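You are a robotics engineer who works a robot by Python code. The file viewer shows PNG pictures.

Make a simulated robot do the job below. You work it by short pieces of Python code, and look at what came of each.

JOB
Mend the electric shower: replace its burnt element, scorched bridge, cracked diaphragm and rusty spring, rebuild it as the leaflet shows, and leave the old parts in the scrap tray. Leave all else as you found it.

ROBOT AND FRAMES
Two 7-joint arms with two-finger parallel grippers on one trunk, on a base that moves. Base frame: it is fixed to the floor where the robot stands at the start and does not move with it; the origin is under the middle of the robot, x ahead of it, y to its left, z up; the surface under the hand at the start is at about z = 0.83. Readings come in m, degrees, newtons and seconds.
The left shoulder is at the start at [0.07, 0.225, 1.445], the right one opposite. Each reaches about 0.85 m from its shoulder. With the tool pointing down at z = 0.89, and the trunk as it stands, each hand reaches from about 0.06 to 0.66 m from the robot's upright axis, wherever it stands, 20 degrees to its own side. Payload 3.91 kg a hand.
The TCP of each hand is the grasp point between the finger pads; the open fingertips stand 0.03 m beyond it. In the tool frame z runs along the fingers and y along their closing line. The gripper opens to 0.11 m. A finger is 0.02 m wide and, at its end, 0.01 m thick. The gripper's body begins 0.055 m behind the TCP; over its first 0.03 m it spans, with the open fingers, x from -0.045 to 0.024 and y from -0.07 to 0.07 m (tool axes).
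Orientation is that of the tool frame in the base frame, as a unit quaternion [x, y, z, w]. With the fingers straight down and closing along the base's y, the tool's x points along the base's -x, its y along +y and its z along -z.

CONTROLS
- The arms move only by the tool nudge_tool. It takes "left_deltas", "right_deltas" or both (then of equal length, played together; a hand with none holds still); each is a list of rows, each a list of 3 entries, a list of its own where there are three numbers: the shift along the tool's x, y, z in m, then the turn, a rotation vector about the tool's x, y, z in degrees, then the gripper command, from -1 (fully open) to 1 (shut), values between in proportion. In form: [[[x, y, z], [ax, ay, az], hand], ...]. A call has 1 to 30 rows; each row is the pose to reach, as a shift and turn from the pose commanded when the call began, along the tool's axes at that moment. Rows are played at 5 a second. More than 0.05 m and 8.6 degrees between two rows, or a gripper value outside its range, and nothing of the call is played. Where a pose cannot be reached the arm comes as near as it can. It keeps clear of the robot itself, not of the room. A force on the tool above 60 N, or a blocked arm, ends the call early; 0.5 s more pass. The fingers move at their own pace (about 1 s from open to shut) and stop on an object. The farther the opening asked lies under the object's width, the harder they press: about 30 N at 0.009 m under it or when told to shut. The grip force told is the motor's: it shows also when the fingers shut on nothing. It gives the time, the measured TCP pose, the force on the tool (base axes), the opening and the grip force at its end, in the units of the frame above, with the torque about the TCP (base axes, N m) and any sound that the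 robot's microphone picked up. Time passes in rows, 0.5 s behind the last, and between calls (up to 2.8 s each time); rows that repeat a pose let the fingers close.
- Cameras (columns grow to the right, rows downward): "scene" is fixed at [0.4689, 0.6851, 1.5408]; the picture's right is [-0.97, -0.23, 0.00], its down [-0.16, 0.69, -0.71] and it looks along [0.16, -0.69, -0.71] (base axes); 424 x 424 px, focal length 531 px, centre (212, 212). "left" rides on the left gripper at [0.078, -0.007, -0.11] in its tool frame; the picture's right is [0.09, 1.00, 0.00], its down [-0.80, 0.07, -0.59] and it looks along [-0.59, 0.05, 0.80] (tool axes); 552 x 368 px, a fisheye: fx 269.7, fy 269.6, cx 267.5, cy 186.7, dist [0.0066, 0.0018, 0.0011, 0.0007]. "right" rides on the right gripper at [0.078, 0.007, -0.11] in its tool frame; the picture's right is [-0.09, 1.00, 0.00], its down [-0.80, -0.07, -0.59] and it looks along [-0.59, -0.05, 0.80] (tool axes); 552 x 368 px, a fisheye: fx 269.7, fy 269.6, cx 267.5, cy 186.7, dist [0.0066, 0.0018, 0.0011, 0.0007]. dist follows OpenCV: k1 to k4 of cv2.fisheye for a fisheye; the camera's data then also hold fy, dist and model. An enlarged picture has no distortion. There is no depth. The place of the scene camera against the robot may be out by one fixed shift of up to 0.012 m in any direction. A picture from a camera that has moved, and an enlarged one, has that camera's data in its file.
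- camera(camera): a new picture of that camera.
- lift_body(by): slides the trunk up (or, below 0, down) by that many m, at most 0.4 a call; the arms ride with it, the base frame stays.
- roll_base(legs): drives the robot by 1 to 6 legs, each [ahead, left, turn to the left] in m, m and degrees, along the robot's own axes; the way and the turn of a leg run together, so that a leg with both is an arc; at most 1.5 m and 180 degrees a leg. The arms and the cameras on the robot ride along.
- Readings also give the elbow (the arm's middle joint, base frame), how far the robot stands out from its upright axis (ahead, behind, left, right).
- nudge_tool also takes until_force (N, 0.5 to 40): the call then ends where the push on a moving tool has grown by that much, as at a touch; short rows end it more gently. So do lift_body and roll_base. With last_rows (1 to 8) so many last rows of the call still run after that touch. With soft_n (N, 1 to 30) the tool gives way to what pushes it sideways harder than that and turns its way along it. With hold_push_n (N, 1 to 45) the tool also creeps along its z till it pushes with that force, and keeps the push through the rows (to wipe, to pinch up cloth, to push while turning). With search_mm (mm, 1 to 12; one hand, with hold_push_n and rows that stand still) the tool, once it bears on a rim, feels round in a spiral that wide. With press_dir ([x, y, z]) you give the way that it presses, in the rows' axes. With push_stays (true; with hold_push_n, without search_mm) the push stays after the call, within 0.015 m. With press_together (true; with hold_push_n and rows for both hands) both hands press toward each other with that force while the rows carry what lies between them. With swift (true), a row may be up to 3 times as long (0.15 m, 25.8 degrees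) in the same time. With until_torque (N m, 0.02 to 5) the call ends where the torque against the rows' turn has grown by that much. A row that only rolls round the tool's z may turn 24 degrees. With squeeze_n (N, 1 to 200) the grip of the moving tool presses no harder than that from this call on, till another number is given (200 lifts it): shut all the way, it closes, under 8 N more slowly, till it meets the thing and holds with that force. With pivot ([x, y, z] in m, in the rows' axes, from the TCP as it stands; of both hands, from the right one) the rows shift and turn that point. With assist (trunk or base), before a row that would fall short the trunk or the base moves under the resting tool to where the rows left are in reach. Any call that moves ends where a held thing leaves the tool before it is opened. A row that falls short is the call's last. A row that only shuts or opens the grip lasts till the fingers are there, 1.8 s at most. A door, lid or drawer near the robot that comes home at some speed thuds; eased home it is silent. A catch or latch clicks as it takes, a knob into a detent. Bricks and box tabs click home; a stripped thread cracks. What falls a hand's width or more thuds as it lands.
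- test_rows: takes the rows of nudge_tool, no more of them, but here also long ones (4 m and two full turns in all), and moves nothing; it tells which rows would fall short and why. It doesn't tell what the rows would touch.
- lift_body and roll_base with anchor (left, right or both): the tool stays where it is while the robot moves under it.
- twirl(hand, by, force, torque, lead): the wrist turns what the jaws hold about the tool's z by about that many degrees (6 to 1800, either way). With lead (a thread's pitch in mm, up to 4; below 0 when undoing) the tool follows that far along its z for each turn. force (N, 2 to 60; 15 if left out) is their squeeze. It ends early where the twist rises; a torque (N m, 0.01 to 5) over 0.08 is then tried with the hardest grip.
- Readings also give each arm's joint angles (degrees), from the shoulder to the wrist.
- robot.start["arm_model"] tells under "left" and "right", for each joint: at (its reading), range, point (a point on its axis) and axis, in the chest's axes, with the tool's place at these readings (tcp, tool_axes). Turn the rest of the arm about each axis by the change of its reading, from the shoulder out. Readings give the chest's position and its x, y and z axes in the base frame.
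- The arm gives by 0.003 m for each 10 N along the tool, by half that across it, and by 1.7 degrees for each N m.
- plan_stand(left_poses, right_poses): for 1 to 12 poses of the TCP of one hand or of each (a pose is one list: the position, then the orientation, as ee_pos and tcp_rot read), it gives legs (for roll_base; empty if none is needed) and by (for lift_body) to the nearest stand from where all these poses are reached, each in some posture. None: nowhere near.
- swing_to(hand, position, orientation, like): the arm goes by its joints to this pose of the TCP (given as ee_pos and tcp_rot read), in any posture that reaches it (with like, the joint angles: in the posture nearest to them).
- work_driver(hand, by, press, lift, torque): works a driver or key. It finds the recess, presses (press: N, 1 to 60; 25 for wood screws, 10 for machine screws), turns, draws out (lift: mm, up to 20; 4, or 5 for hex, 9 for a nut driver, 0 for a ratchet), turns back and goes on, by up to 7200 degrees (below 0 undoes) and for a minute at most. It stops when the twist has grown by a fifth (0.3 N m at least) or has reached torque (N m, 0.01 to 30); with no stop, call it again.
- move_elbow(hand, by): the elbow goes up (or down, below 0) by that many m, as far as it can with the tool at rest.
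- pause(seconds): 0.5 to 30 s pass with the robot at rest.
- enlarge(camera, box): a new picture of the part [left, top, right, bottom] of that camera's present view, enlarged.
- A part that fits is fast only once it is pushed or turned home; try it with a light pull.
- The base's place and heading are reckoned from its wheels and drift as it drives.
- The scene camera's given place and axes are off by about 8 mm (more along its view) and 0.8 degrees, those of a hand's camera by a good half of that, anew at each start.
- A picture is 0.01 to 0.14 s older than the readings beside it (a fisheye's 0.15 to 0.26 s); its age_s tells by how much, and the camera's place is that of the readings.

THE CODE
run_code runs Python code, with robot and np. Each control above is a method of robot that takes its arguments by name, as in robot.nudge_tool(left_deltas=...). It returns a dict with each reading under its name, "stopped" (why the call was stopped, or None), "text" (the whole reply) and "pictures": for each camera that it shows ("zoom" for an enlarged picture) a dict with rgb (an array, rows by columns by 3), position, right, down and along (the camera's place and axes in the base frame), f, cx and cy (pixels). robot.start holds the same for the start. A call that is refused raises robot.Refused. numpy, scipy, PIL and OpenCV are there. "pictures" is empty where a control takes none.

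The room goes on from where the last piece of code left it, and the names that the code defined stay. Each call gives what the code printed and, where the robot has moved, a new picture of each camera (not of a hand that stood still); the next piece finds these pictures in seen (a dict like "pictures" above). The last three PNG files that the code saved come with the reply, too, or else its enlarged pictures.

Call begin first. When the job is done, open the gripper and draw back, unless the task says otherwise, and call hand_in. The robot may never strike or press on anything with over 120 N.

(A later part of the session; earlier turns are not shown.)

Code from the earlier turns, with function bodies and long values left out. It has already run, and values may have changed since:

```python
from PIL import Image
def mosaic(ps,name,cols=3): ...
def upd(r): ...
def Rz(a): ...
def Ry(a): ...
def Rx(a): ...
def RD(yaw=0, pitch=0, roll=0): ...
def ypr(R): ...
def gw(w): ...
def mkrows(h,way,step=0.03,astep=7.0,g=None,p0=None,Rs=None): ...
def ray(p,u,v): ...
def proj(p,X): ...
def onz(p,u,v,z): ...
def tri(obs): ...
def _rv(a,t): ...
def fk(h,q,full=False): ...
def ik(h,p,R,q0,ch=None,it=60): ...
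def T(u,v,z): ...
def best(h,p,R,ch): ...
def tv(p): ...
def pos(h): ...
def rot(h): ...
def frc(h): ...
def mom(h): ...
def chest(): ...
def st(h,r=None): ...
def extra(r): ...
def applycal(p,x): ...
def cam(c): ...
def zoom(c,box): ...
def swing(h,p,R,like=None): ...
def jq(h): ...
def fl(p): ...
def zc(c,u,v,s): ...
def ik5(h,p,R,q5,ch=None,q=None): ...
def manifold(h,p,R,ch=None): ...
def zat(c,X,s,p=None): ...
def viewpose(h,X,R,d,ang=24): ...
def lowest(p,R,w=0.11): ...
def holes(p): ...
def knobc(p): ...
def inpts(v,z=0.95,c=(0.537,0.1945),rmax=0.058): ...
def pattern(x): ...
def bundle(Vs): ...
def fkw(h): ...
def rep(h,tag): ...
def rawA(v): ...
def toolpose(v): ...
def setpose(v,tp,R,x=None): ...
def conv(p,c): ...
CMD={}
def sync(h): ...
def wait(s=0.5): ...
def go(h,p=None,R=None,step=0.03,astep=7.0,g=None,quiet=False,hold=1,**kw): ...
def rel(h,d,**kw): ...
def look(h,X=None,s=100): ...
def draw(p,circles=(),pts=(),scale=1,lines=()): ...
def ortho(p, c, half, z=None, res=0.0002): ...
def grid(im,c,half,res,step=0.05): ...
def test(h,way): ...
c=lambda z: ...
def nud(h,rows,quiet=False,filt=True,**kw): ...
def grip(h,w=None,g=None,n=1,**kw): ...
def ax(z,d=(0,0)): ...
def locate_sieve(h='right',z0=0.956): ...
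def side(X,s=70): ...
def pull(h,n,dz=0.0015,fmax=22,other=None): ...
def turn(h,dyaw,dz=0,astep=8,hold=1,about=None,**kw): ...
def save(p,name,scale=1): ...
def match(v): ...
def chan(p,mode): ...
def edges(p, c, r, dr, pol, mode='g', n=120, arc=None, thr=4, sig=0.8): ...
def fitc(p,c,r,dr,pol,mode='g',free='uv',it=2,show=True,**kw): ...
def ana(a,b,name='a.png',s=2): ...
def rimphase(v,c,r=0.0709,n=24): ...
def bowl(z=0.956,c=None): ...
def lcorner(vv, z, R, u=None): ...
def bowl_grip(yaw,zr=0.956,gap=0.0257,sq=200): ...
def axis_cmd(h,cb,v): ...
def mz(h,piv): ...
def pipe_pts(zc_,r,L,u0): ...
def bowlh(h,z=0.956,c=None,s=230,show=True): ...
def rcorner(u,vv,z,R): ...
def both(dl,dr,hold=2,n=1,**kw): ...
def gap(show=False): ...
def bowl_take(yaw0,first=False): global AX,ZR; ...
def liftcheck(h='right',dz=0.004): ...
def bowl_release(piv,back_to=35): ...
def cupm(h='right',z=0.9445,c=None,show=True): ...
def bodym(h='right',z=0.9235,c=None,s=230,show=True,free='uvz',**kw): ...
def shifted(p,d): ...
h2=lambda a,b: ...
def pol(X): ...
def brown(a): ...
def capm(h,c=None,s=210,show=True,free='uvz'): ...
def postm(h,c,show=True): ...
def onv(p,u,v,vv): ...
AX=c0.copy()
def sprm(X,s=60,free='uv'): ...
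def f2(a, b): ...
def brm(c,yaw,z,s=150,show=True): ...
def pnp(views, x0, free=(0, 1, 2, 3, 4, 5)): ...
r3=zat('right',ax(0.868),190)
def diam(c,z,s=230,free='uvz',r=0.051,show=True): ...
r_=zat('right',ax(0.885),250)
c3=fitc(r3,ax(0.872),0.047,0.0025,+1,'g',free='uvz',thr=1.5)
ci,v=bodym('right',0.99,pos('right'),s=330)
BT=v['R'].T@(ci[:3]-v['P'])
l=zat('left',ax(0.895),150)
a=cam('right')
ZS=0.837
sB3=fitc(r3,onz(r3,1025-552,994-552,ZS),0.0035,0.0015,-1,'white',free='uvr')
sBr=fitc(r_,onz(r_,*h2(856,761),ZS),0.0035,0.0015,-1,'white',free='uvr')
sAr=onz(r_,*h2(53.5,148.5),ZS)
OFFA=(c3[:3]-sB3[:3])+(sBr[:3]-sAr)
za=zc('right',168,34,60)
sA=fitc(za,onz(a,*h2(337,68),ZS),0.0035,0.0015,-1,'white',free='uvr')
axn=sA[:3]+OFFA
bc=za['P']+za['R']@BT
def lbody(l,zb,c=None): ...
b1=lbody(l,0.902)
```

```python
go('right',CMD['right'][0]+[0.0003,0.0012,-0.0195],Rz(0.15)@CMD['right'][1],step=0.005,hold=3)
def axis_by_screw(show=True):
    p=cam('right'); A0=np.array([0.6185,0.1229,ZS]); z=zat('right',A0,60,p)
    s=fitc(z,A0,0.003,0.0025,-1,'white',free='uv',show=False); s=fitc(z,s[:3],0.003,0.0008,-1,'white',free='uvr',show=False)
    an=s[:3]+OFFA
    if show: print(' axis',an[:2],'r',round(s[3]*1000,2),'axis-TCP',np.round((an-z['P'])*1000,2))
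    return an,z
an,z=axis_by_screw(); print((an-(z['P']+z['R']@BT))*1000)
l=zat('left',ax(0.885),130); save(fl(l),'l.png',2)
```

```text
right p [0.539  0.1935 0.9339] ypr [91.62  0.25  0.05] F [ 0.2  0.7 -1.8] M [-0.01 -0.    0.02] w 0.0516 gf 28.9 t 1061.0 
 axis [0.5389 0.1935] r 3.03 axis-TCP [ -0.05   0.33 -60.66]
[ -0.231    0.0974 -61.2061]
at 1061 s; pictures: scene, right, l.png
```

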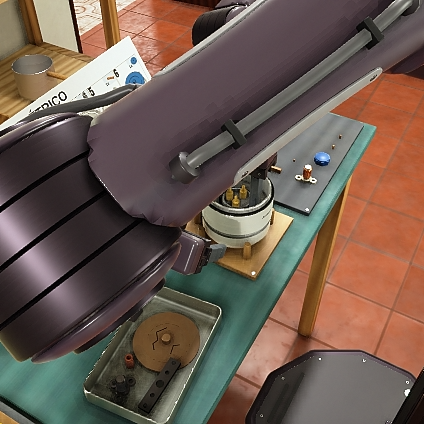

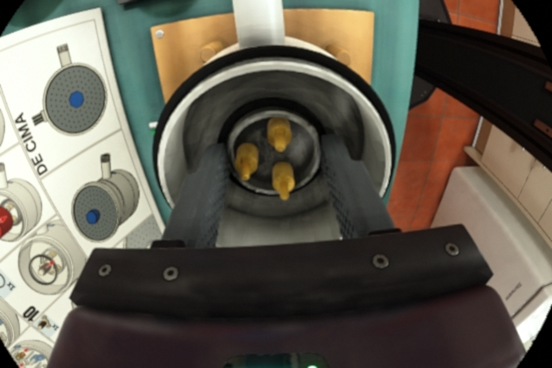

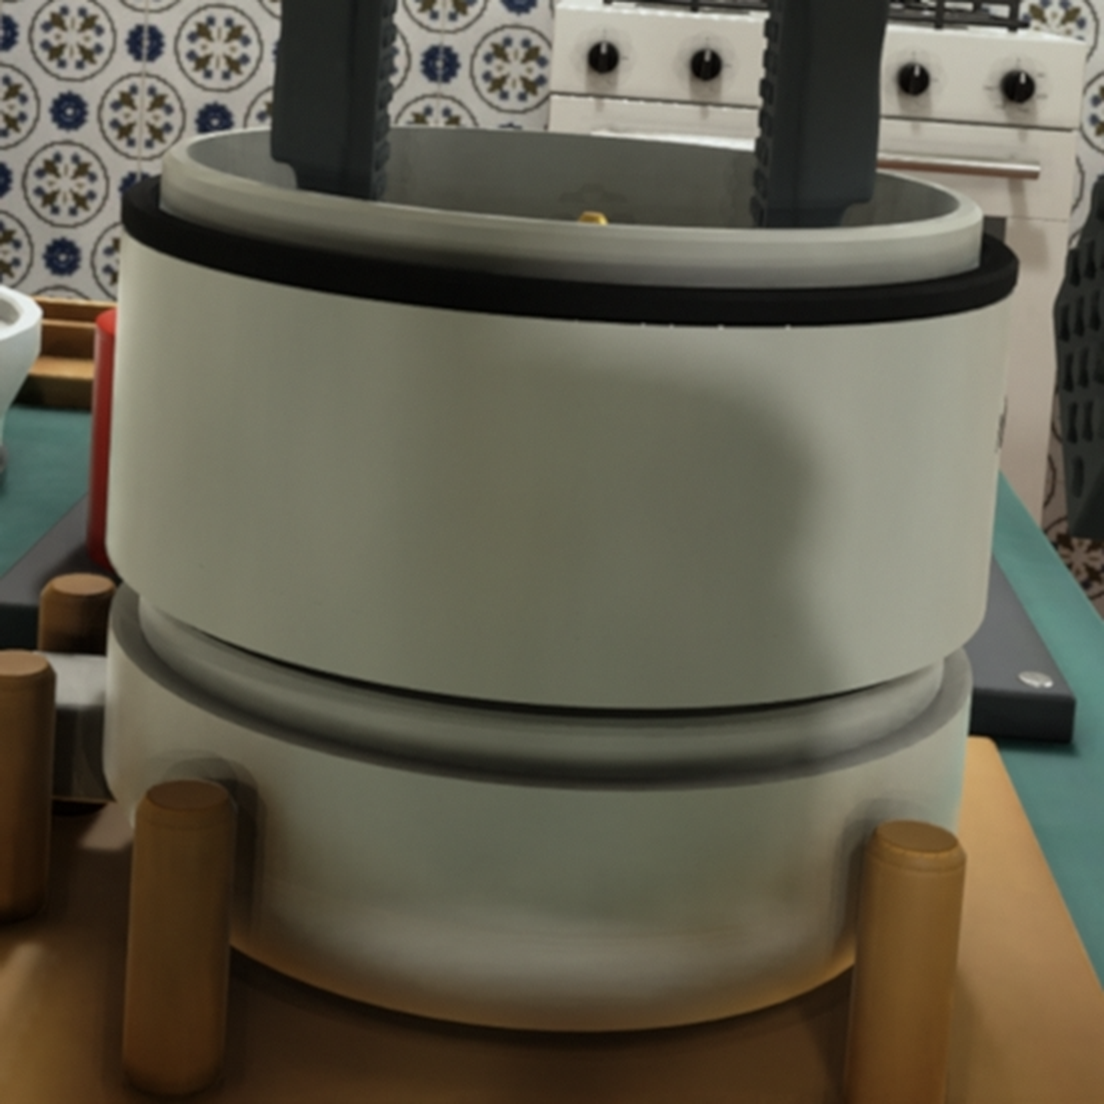

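```python
r=rel('right',[0.0002,0,-0.012],step=0.001,hold=1,until_force=4)
an,z=axis_by_screw()
l=zat('left',ax(0.88),130); save(fl(l),'l.png',2)
```

```text
>> heard: snap
right p [0.5393 0.1947 0.9246] ypr [91.62  0.25  0.05] F [-0.4 -1.5 -0.7] M [ 0.03 -0.03 -0.01] w 0.0516 gf 29.9 t 1064.0 
 axis [0.5389 0.1935] r 3.02 axis-TCP [  0.02  -0.59 -50.64]
at 1064 s; pictures: scene, right, l.png
```

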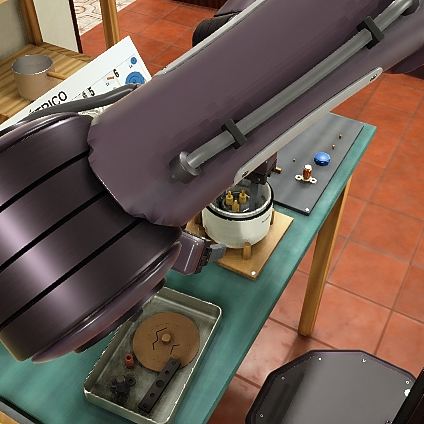

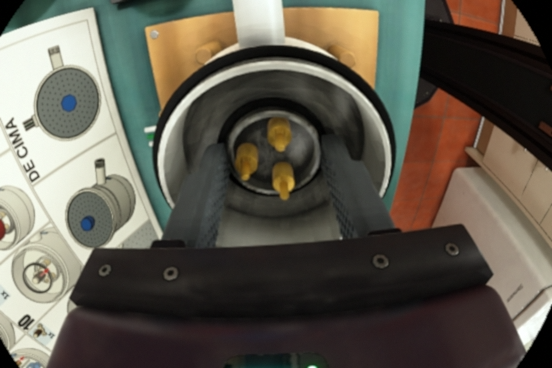

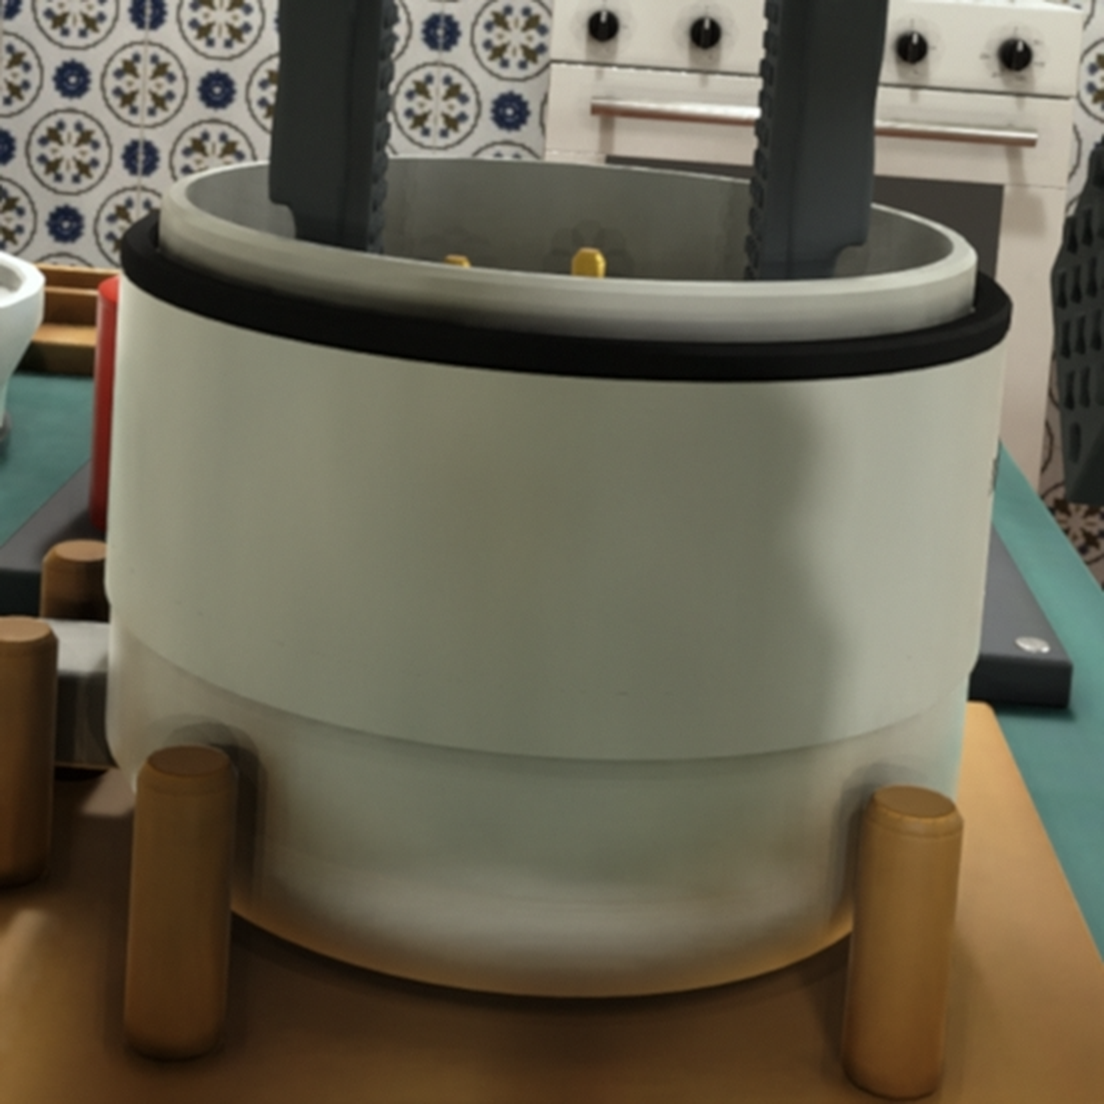

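```python
l0=l
for i in range(5):
    r=rel('right',[0,0,-0.0012],hold=2,quiet=True); print(i,pos('right'),np.round(frc('right'),1),np.round(mom('right'),2))
    if frc('right')[2]>13 or r['stopped']: break
l1=zat('left',ax(0.88),130)
k=i+1
rel('right',[0,0,0.0012*k],step=0.002,hold=2)
for i in range(4):
    r=rel('right',[0,0,0.0012],hold=2,quiet=True); print(i,pos('right'),np.round(frc('right'),1),np.round(mom('right'),2))
    if frc('right')[2]<-6 or r['stopped']: break
l2=zat('left',ax(0.88),130)
mosaic([fl(l1),fl(l2)],'m.png',2); save(np.array(Image.open('m.png')),'m.png',1.6)
```

```text
0 [0.5394 0.1947 0.9246] [-1.6 -1.   4.6] [-0.04  0.04 -0.03]
1 [0.5395 0.1948 0.9245] [-2.6 -1.7  7.3] [-0.01  0.01 -0.03]
2 [0.5395 0.1948 0.9245] [-2.1 -0.9  9.8] [-0.08  0.01  0.  ]
3 [0.5396 0.1948 0.9245] [-2.6 -1.8 12.6] [-0.07  0.02 -0.08]
4 [0.5396 0.1949 0.9245] [-2.5 -2.6 17.5] [-0.07  0.06 -0.09]
right p [0.5405 0.1929 0.9237] ypr [91.62  0.27  0.21] F [-0.9  0.1  0.7] M [ 0.01 -0.03  0.01] w 0.0516 gf 30.0 t 1068.6 
0 [0.5407 0.1931 0.9238] [-1.1 -0.2 -3.8] [ 0.01  0.05 -0.04]
1 [0.5408 0.1932 0.9239] [ 0.6 -0.3 -4.8] [-0.03  0.06 -0.06]
2 [0.5404 0.1946 0.9262] [-0.5 -0.5 -3.9] [-0.05  0.02 -0.11]
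3 [0.5409 0.1938 0.9275] [-0.5  0.6 -4. ] [ 0.05  0.02 -0.03]
at 1071 s; pictures: scene, right, m.png
```

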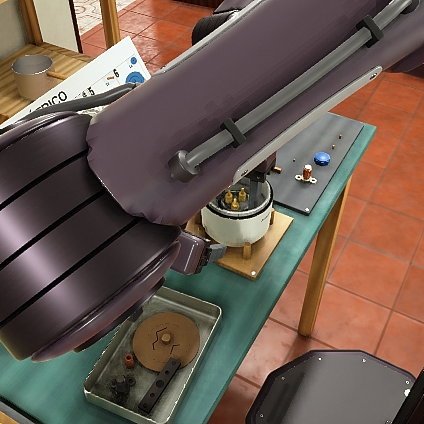

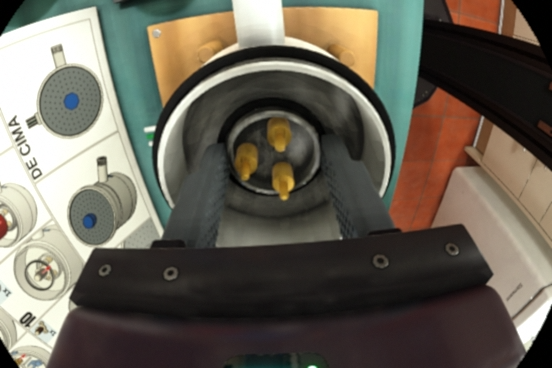

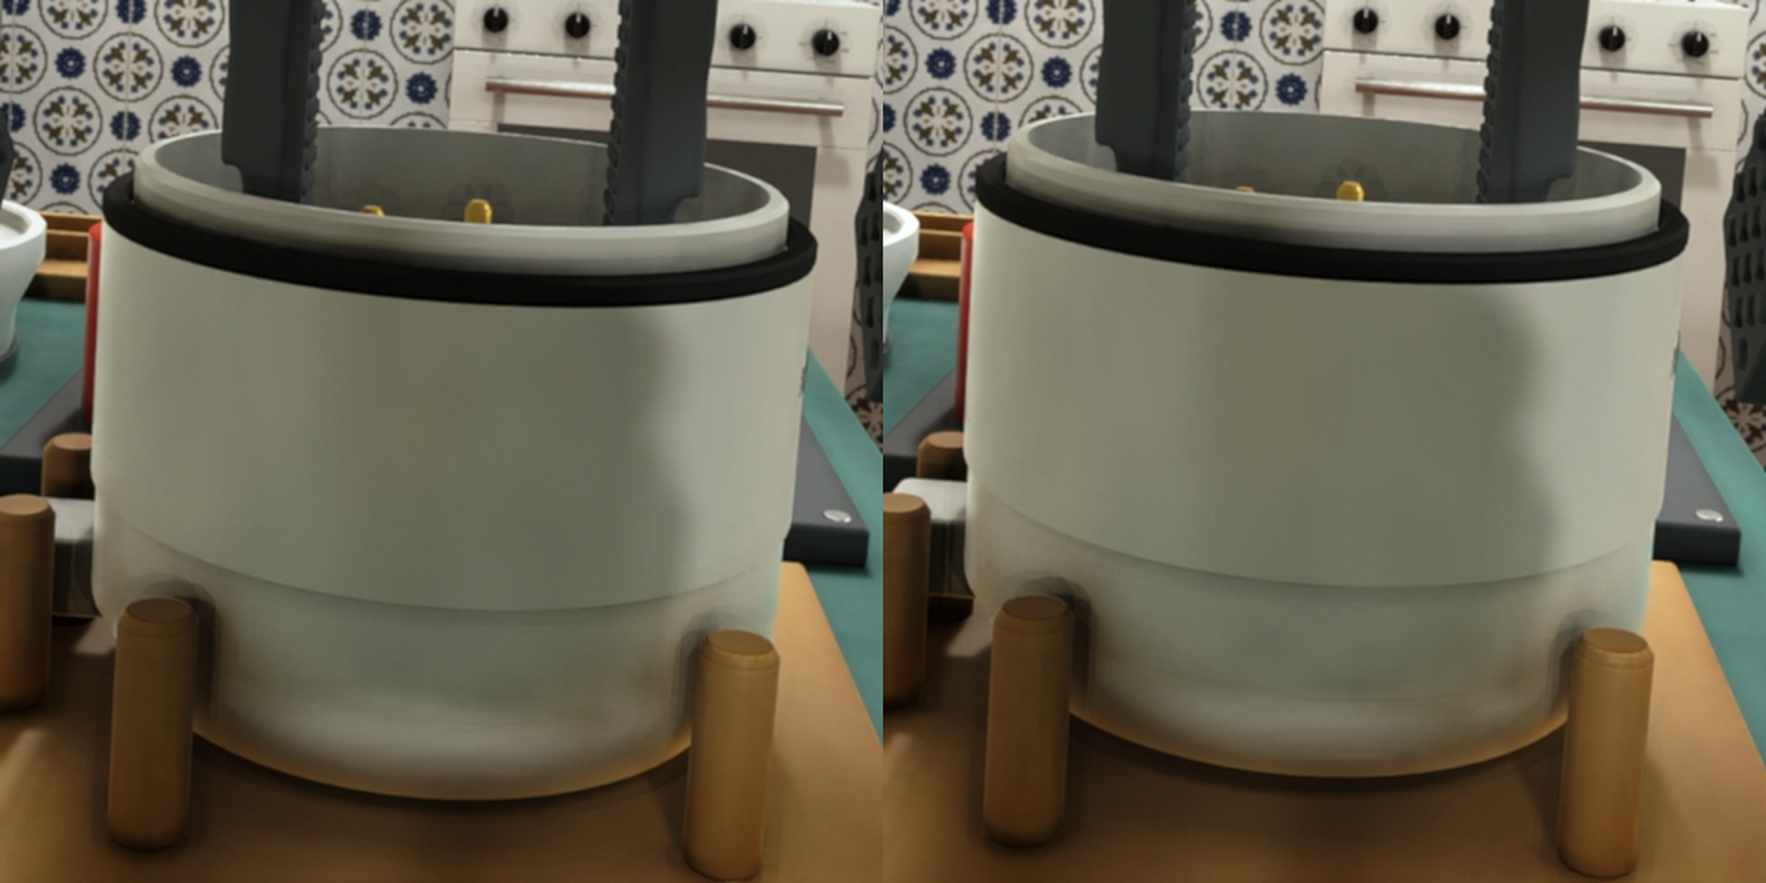

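```python
rel('right',[-0.0003,0,-0.0035],step=0.001,hold=3)
for i in range(3):
    if frc('right')[2]>-1.2: break
    rel('right',[0,0,-0.0006],hold=2)
grip('right',w=0.061,n=2)
rel('right',[0,0,0.004],hold=1,step=0.002)
rel('right',[0,0,0.05],step=0.01,hold=3)
ci,v=bodym('right'); AX=ci[:2].copy(); print(AX)
vp=zat('right',ax(0.905),110); save(vp,'b.png',2)
l=zat('left',ax(0.885),140); save(fl(l),'l.png',1)
```

```text
right p [0.5395 0.1949 0.9239] ypr [91.71  0.34  0.12] F [ 0.5 -0.5 -1.9] M [-0.01 -0.02  0.  ] w 0.0516 gf 30.0 t 1072.9 
right p [0.5394 0.1949 0.9239] ypr [91.71  0.34  0.12] F [-0.2 -0.5 -0.6] M [-0.01 -0.   -0.02] w 0.0516 gf 30.2 t 1073.6 
right p [0.5392 0.1949 0.9231] ypr [91.62  0.32 -0.04] F [-0.6 -0.3  1.2] M [-0.02  0.02 -0.04] w 0.0603 gf 0.0 t 1074.6 
right p [0.5404 0.1955 0.9281] ypr [91.62  0.32 -0.04] F [-0.9  0.2  0.7] M [-0.03  0.01  0.01] w 0.0607 gf 0.1 t 1075.5 
right p [0.5395 0.1931 0.9784] ypr [91.78  0.25  0.05] F [ 0.4 -0.1  0.2] M [-0.   -0.03  0.01] w 0.0607 gf 0.0 t 1077.2 
  circle [0.5405 0.1942 0.9237 0.0535] rel [  0.37   1.05 -54.4 ] n 78 / 84 rms 0.07
[0.5405 0.1942]
at 1077 s; pictures: scene, right, b.png, l.png
```

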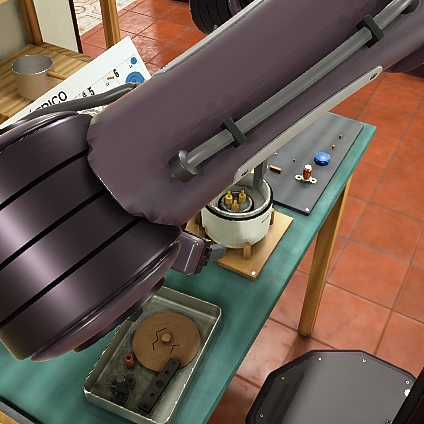

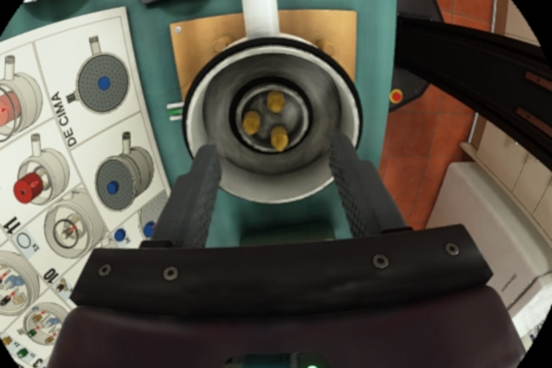

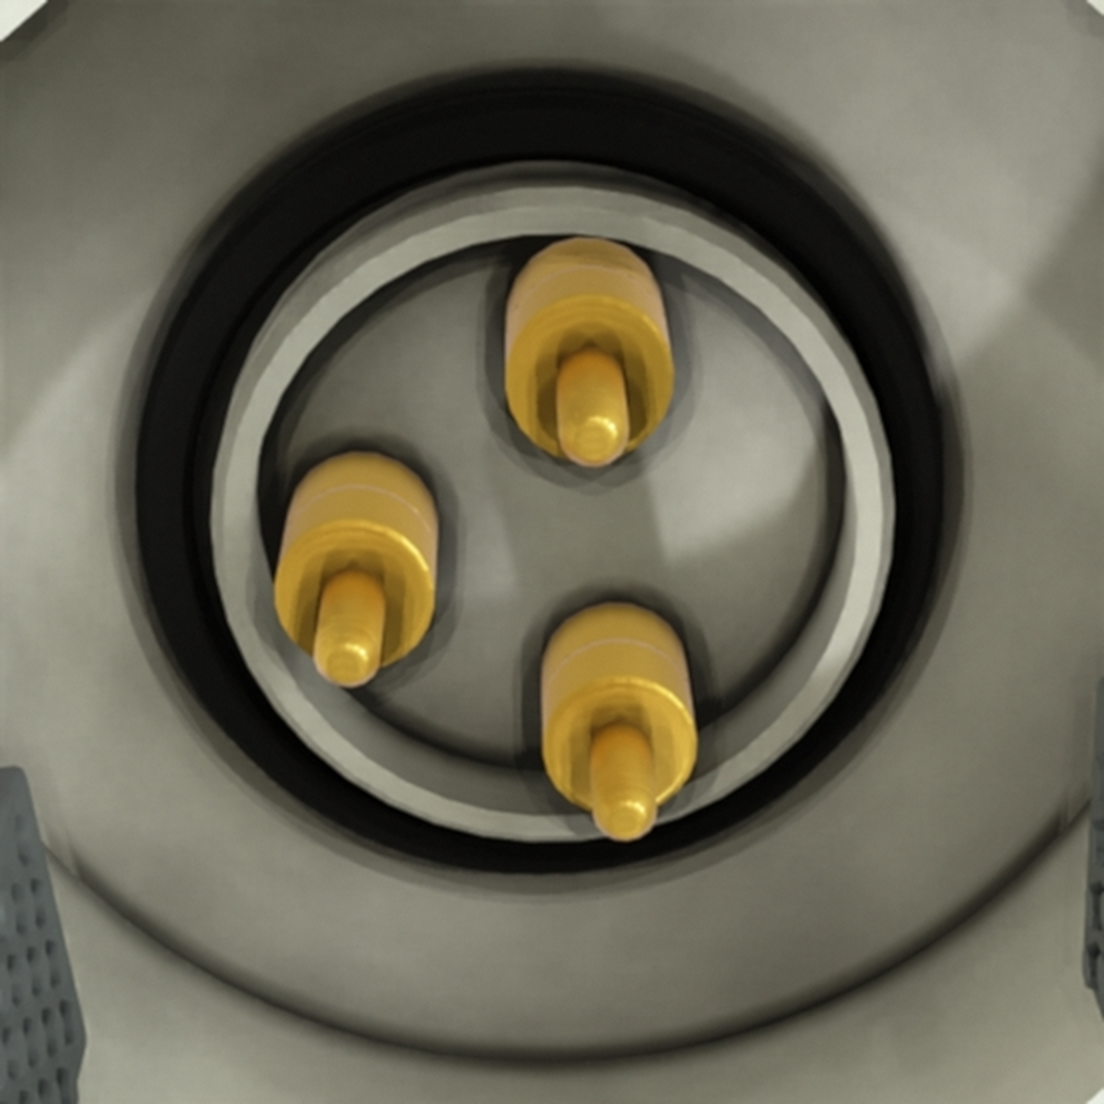

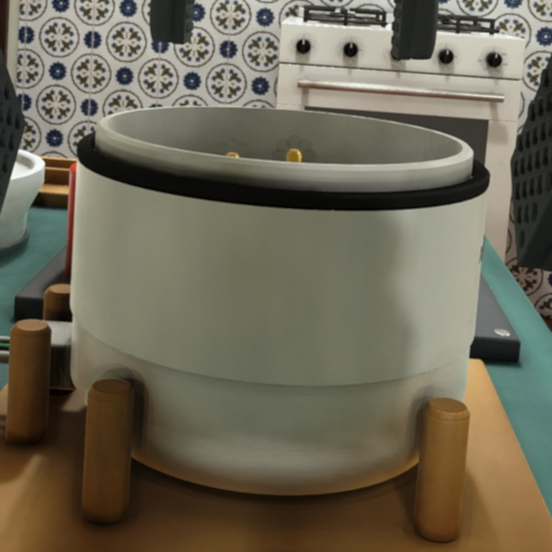

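```python
PT=np.array([onz(vp,*h2(*q),0.9158) for q in [(594,440),(346,662),(625,815)]])
def circ3(Pn):
    A=np.c_[2*Pn[:,:2],np.ones(3)]; s=np.linalg.solve(A,(Pn[:,:2]**2).sum(1)); c0=s[:2]; d=Pn[:,:2]-c0
    return c0,np.linalg.norm(d[0]),np.degrees(np.arctan2(d[:,1],d[:,0]))
print(PT,circ3(PT))
go('left',[0.54,0.345,0.995],RD(-90,-30),hold=2)
go('right',ax(1.0,(0,-0.02)),RD(90,0),g=gw(0.03))
test('right',[([0.482,0.005,0.99],RD(46,0)),([0.482,0.005,0.87],RD(46,0))])
go('right',[0.482,0.005,0.99],RD(46,0))
go('right',[0.482,0.005,0.915],RD(46,0),hold=3)
ve=zat('right',[0.482,0.005,0.845],90); save(ve,'b.png',2)
```

```text
[[0.537  0.1795 0.9158]
 [0.5555 0.1947 0.9158]
 [0.5359 0.2083 0.9158]] (array([0.5405, 0.194 ]), np.float64(0.014965159778973062), array([-103.5873,    2.3615,  108.0272]))
left p [0.5402 0.3462 0.9979] ypr [-90.11 -30.16  -0.21] F [ 0.  -0.8 -0.5] M [0.01 0.02 0.01] w 0.0801 gf 0.0 t 1079.1 
right p [0.5403 0.1739 1.0009] ypr [89.9  -0.09 -0.07] F [ 0.1 -0.4 -0.6] M [-0.02 -0.05 -0.01] w 0.0297 gf 0.0 t 1080.3 
every row is in reach
right p [0.4811 0.0055 0.9886] ypr [46.02 -0.11 -0.03] F [ 0.5 -0.3  0. ] M [0.03 0.02 0.02] w 0.0297 gf 0.0 t 1082.3 
right p [0.4813 0.0049 0.9135] ypr [46.13 -0.11 -0.03] F [0.6 0.1 0.8] M [-0.02  0.   -0.01] w 0.0297 gf 0.1 t 1083.7
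at 1084 s; pictures: scene, right, left, b.png
```

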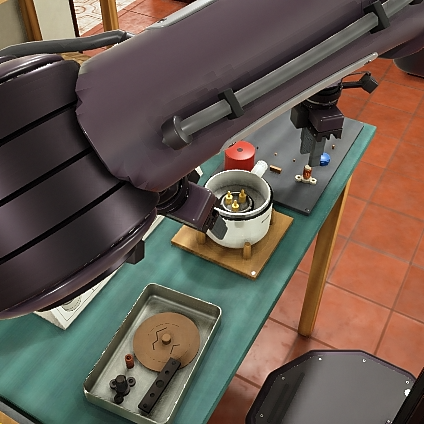

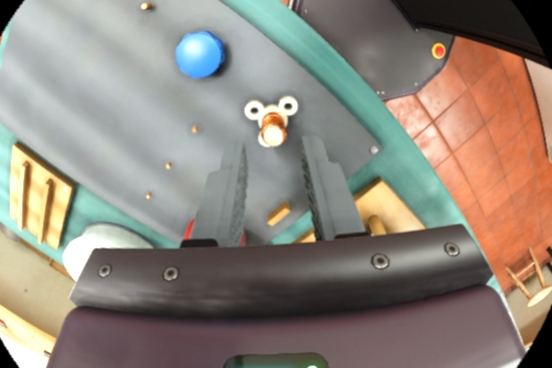

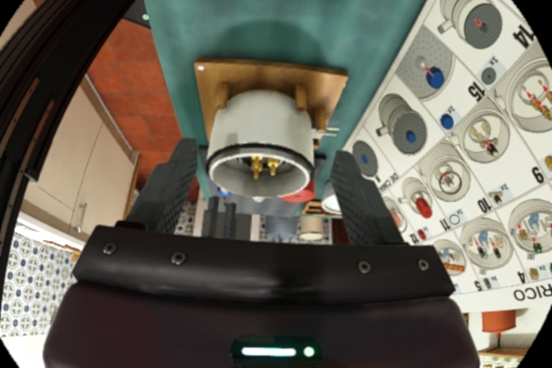

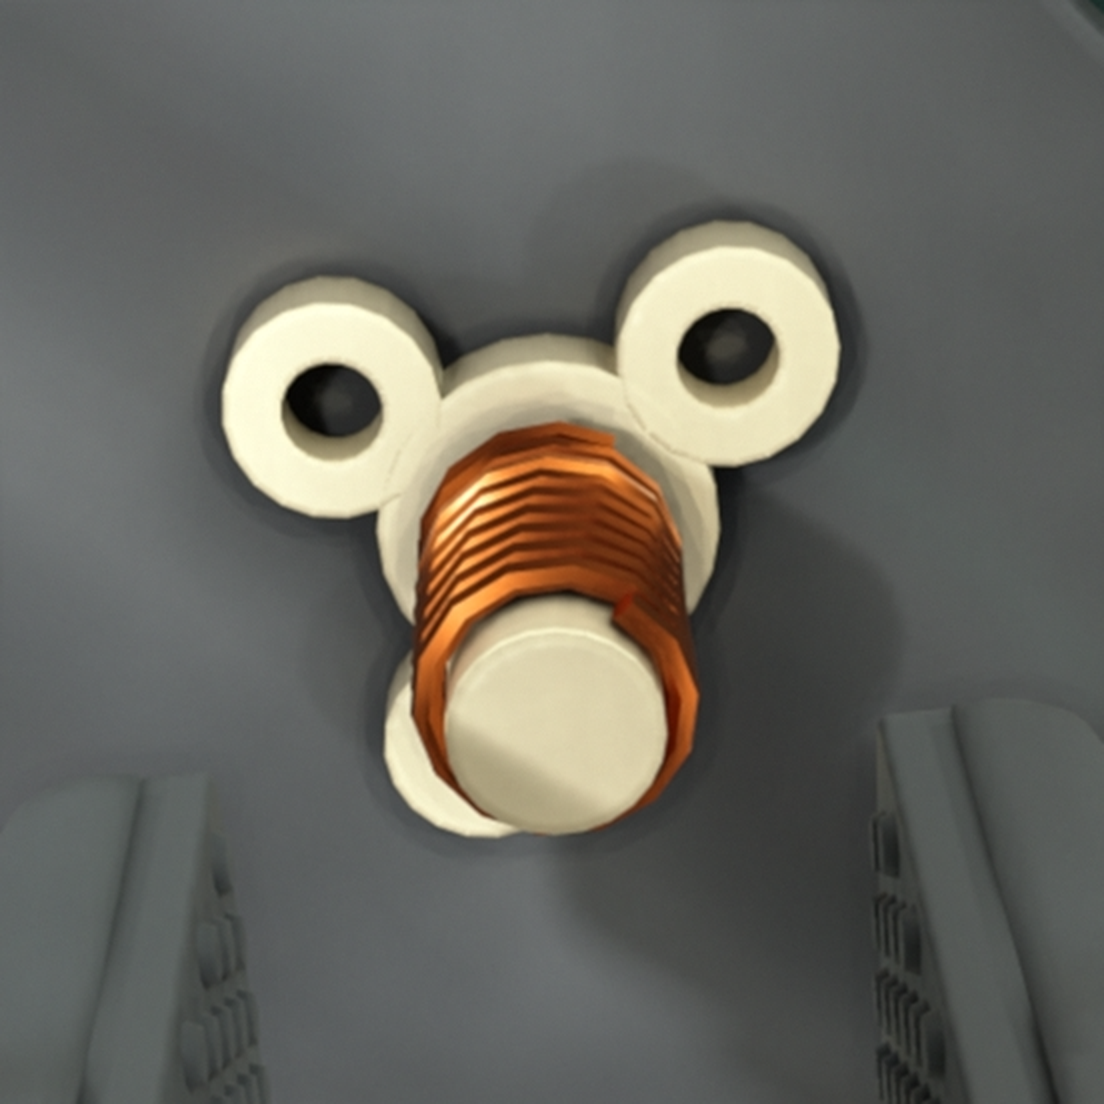

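```python
RP=0.0150; HALF=105.7
def elm(v,e1,e2,zt,show=True):
    # e1: B eyelet guess, e2: the eyelet at -105.7 deg from it
    a1=fitc(v,e1,0.0031,0.0012,+1,'g',free='uvr',show=False); a2=fitc(v,e2,0.0031,0.0012,+1,'g',free='uvr',show=False)
    return a1,a2
def centre_from(a1,a2):
    d=a1[:2]-a2[:2]; L=np.linalg.norm(d); ang=np.degrees(np.arctan2(d[1],d[0]))  # chord direction from 2 to B
    angB=ang-90+HALF/2
    rr_=L/2/np.sin(np.radians(HALF/2))
    return a1[:2]-rr_*np.array([np.cos(np.radians(angB)),np.sin(np.radians(angB))]),angB,rr_
for z in (0.835,0.837):
    a1=fitc(ve,onz(ve,*h2(332,411),z),0.007,0.001,-1,'g',free='uvr',arc=[(-170,-10)]); a2=fitc(ve,onz(ve,*h2(729,357),z),0.007,0.001,-1,'g',free='uvr',arc=[(-260,-100)])
    print(z,centre_from(onz(ve,*h2(332,411),z),onz(ve,*h2(729,357),z)))
for z in (0.862,0.864,0.866): print(z,onz(ve,*h2(556,732),z))
```

```text
circle [ 0.4851 -0.0092  0.835   0.0066] rel [  3.54 -14.3  -78.37] n 53 / 53 rms 0.03
  circle [0.467  0.0067 0.835  0.0066] rel [-14.6    1.56 -78.37] n 52 / 52 rms 0.03
0.835 (array([0.482 , 0.0056]), np.float64(-78.36745155048305), np.float64(0.015137419979848295))
  circle [ 0.4845 -0.0096  0.837   0.0066] rel [  2.9  -14.7  -76.37] n 53 / 53 rms 0.03
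  circle [0.4665 0.0061 0.837  0.0066] rel [-15.04   0.96 -76.37] n 52 / 52 rms 0.03
0.837 (array([0.4814, 0.0051]), np.float64(-78.36745155048305), np.float64(0.014970018920825539))
0.862 [0.4825 0.006  0.862 ]
0.864 [0.4817 0.0054 0.864 ]
0.866 [0.481  0.0047 0.866 ]
at 1084 s; pictures: none, as the robot has not moved
```

```python
def elpose(c0,angB,z,s=110,show=True):
    v=zat('right',[c0[0],c0[1],z+0.003],s); es=[]
    for a in (angB,angB-HALF):
        e=np.array([c0[0]+RP*np.cos(np.radians(a)),c0[1]+RP*np.sin(np.radians(a)),z])
        az=ypr(v['R'])[0]-180
        x=fitc(v,e,0.0031,0.002,+1,'g',free='uv',show=False,arc=[(az-80,az+80)],thr=8)
        x=fitc(v,x[:3],0.0031,0.0005,+1,'g',free='uvr',show=False,thr=2); es.append(x)
    c1,aB,rr_=centre_from(es[0],es[1])
    zz=v['position'][2]-(v['position'][2]-z)*RP/rr_
    Es=[onz(v,*proj(v,e[:3]),zz) for e in es]; c1,aB,_=centre_from(*Es); C=np.r_[c1,zz]
    if show: print(' element',C,'rel',np.round((C-v['P'])*1000,2),'angB %.2f'%aB,'rel yaw %.2f'%(aB-ypr(v['R'])[0]),'hole r',[round(e[3]*1000,2) for e in es])
    return C,aB,v,es
E0=np.array([0.4816,0.0052,0.8365]); d=E0-ve['P']
rel('right',[d[0],d[1],-0.02],step=0.008,hold=3)
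Ec,aB,v,es=elpose(E0,-78.4,0.8365)
d=Ec-v['P']
rel('right',[d[0],d[1],0.877-v['P'][2]],step=0.006,hold=3)
Ec,aB,v,es=elpose(Ec,aB,0.8365)
save(draw(v,[(e[:3],e[3]) for e in es],[],2),'b.png')
```

```text
right p [0.481  0.0051 0.8942] ypr [46.13 -0.11 -0.03] F [ 1.4  0.5 -0.1] M [-0.    0.01  0.02] w 0.0297 gf 0.1 t 1084.9 
 element [0.4814 0.0045 0.8362] rel [ -0.1   -0.22 -57.88] angB -78.23 rel yaw -124.42 hole r [np.float64(3.02), np.float64(3.01)]
right p [0.4813 0.0043 0.8774] ypr [46.13 -0.11 -0.03] F [-0.2  0.6  0.3] M [ 0.02 -0.   -0.04] w 0.0297 gf 0.1 t 1086.3 
 element [0.4812 0.004  0.8363] rel [ -0.57  -0.64 -41.16] angB -78.25 rel yaw -124.39 hole r [np.float64(3.02), np.float64(2.99)]
at 1086 s; pictures: scene, right, b.png
```

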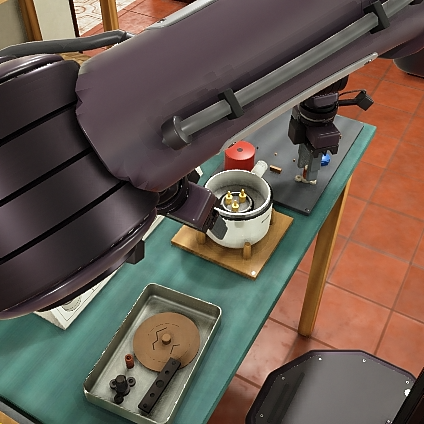

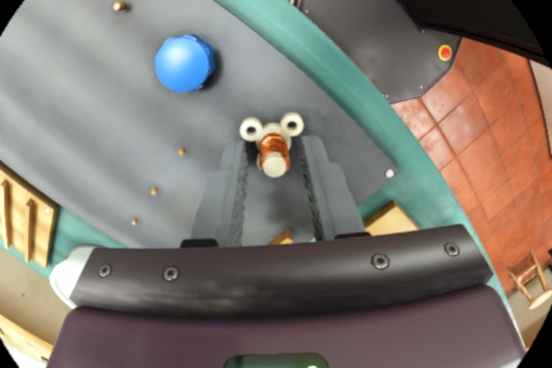

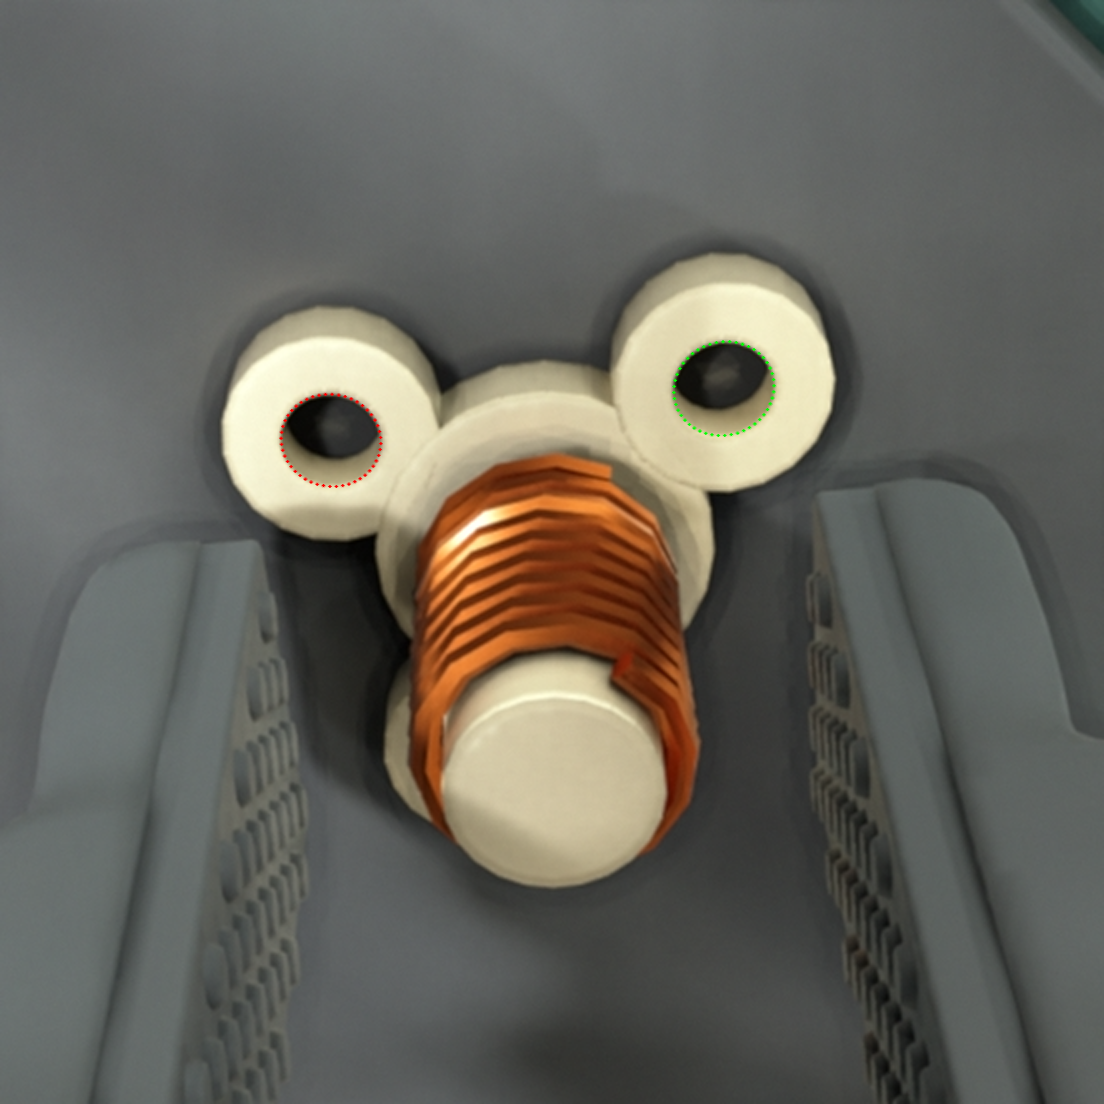

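```python
grip('right',g=1,n=2,squeeze_n=18)
wait(0.6); st('right')
Ec,aB,v,es=elpose(Ec,aB,0.8365)
rel('right',[0,0,0.03],step=0.006,hold=3)
p=cam('right')
Ec,aB,v,es=elpose(p['P']+Ec-v['P'],aB,p['P'][2]-0.041)
ET=v['R'].T@(Ec-v['P']); EY=aB-ypr(v['R'])[0]; print(ET*1000,EY)
save(draw(v,[(e[:3],e[3]) for e in es]+[(Ec+[0,0,0.0283],0.006)],[],2),'b.png')
```

```text
right p [0.482  0.0037 0.8774] ypr [46.02  0.11  0.03] F [-0.1 -1.3  1.2] M [-0.01  0.02  0.01] w 0.0148 gf 17.5 t 1087.9 
right p [0.4818 0.0039 0.8774] ypr [46.02  0.11  0.03] F [-0.4  0.4  0.6] M [ 0.02 -0.03  0.01] w 0.0148 gf 17.8 t 1088.5 
 element [0.4823 0.0031 0.8369] rel [ -0.1   -0.32 -40.98] angB -78.47 rel yaw -124.51 hole r [np.float64(3.03), np.float64(3.01)]
right p [0.4836 0.0053 0.9077] ypr [46.02  0.11  0.03] F [-0.1 -0.3 -0.1] M [-0.03  0.03 -0.03] w 0.0148 gf 17.3 t 1090.2 
 element [0.483 0.004 0.867] rel [ -0.07  -0.3  -41.04] angB -78.52 rel yaw -124.54 hole r [np.float64(3.05), np.float64(3.0)]
[ 0.2013 -0.1969 41.043 ] -124.53849952886591
at 1090 s; pictures: scene, right, b.png
```

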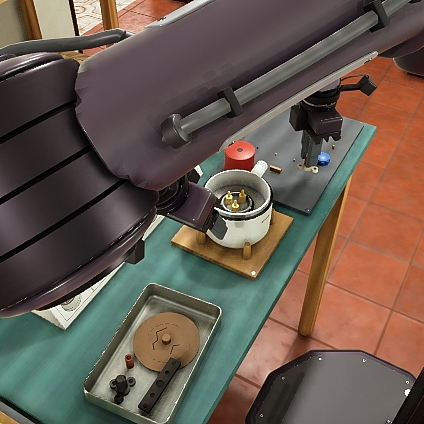

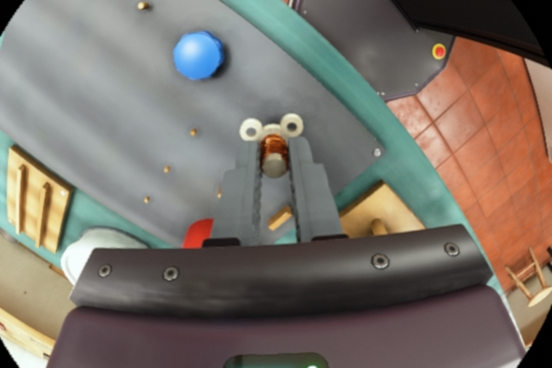

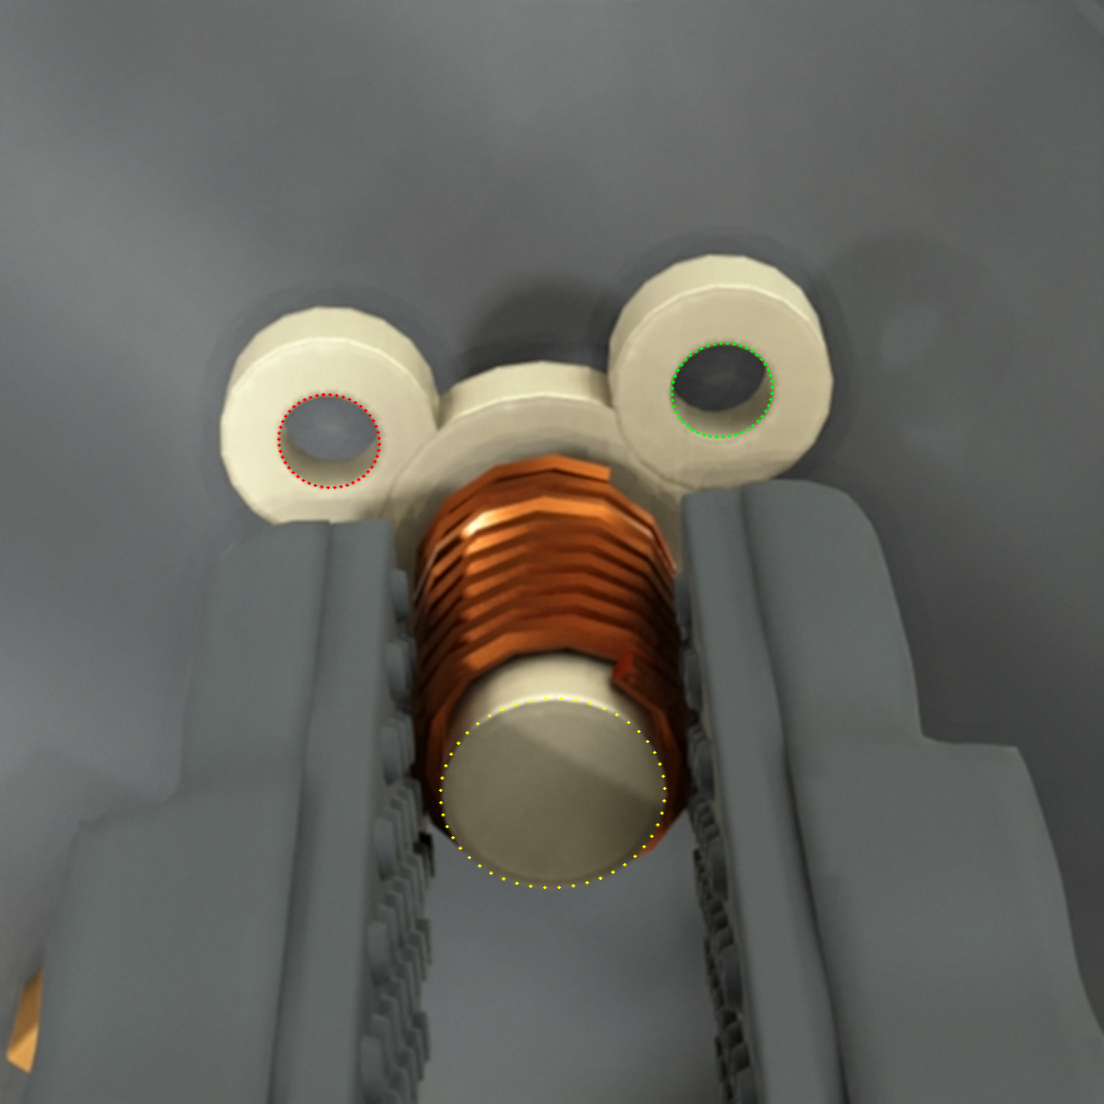

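```python
go('right',[0.483,0.005,1.0],RD(46,0))
test('right',[(ax(1.0),RD(126.85,0)),(ax(0.948),RD(126.85,0))])
go('right',ax(1.0,(0,-0.01)),RD(126.85,0))
go('right',ax(0.985),RD(126.85,0),hold=3)
ci,v=bodym('right',s=240)
r_=zat('right',ax(0.925),110); l=zat('left',ax(0.925),80)
bc=v['P']+v['R']@ET; print('body-element',(ci[:3]-bc)*1000)
save(draw(v,[(ci[:3],ci[3])],[],1),'a.png'); save(r_,'b.png',2); save(fl(l),'l.png',2)
```

```text
right p [0.4826 0.0057 0.9999] ypr [46.02  0.11  0.03] F [0.1 0.5 0. ] M [-0.02  0.   -0.01] w 0.0148 gf 18.0 t 1092.1 
every row is in reach
right p [0.5403 0.1865 1.0014] ypr [126.78  -0.13  -0.19] F [0.9 0.2 0.4] M [ 0.01 -0.04 -0.03] w 0.0148 gf 17.8 t 1095.2 
right p [0.5401 0.1968 0.9844] ypr [126.78  -0.16  -0.03] F [-0.1 -1.   0.3] M [ 0.   -0.01  0.  ] w 0.0148 gf 17.6 t 1096.4 
  circle [0.5392 0.1954 0.9242 0.0535] rel [ -0.62  -0.38 -60.83] n 82 / 87 rms 0.05
body-element [ -0.8233  -0.3984 -19.7835]
at 1096 s; pictures: scene, right, a.png, b.png, l.png
```

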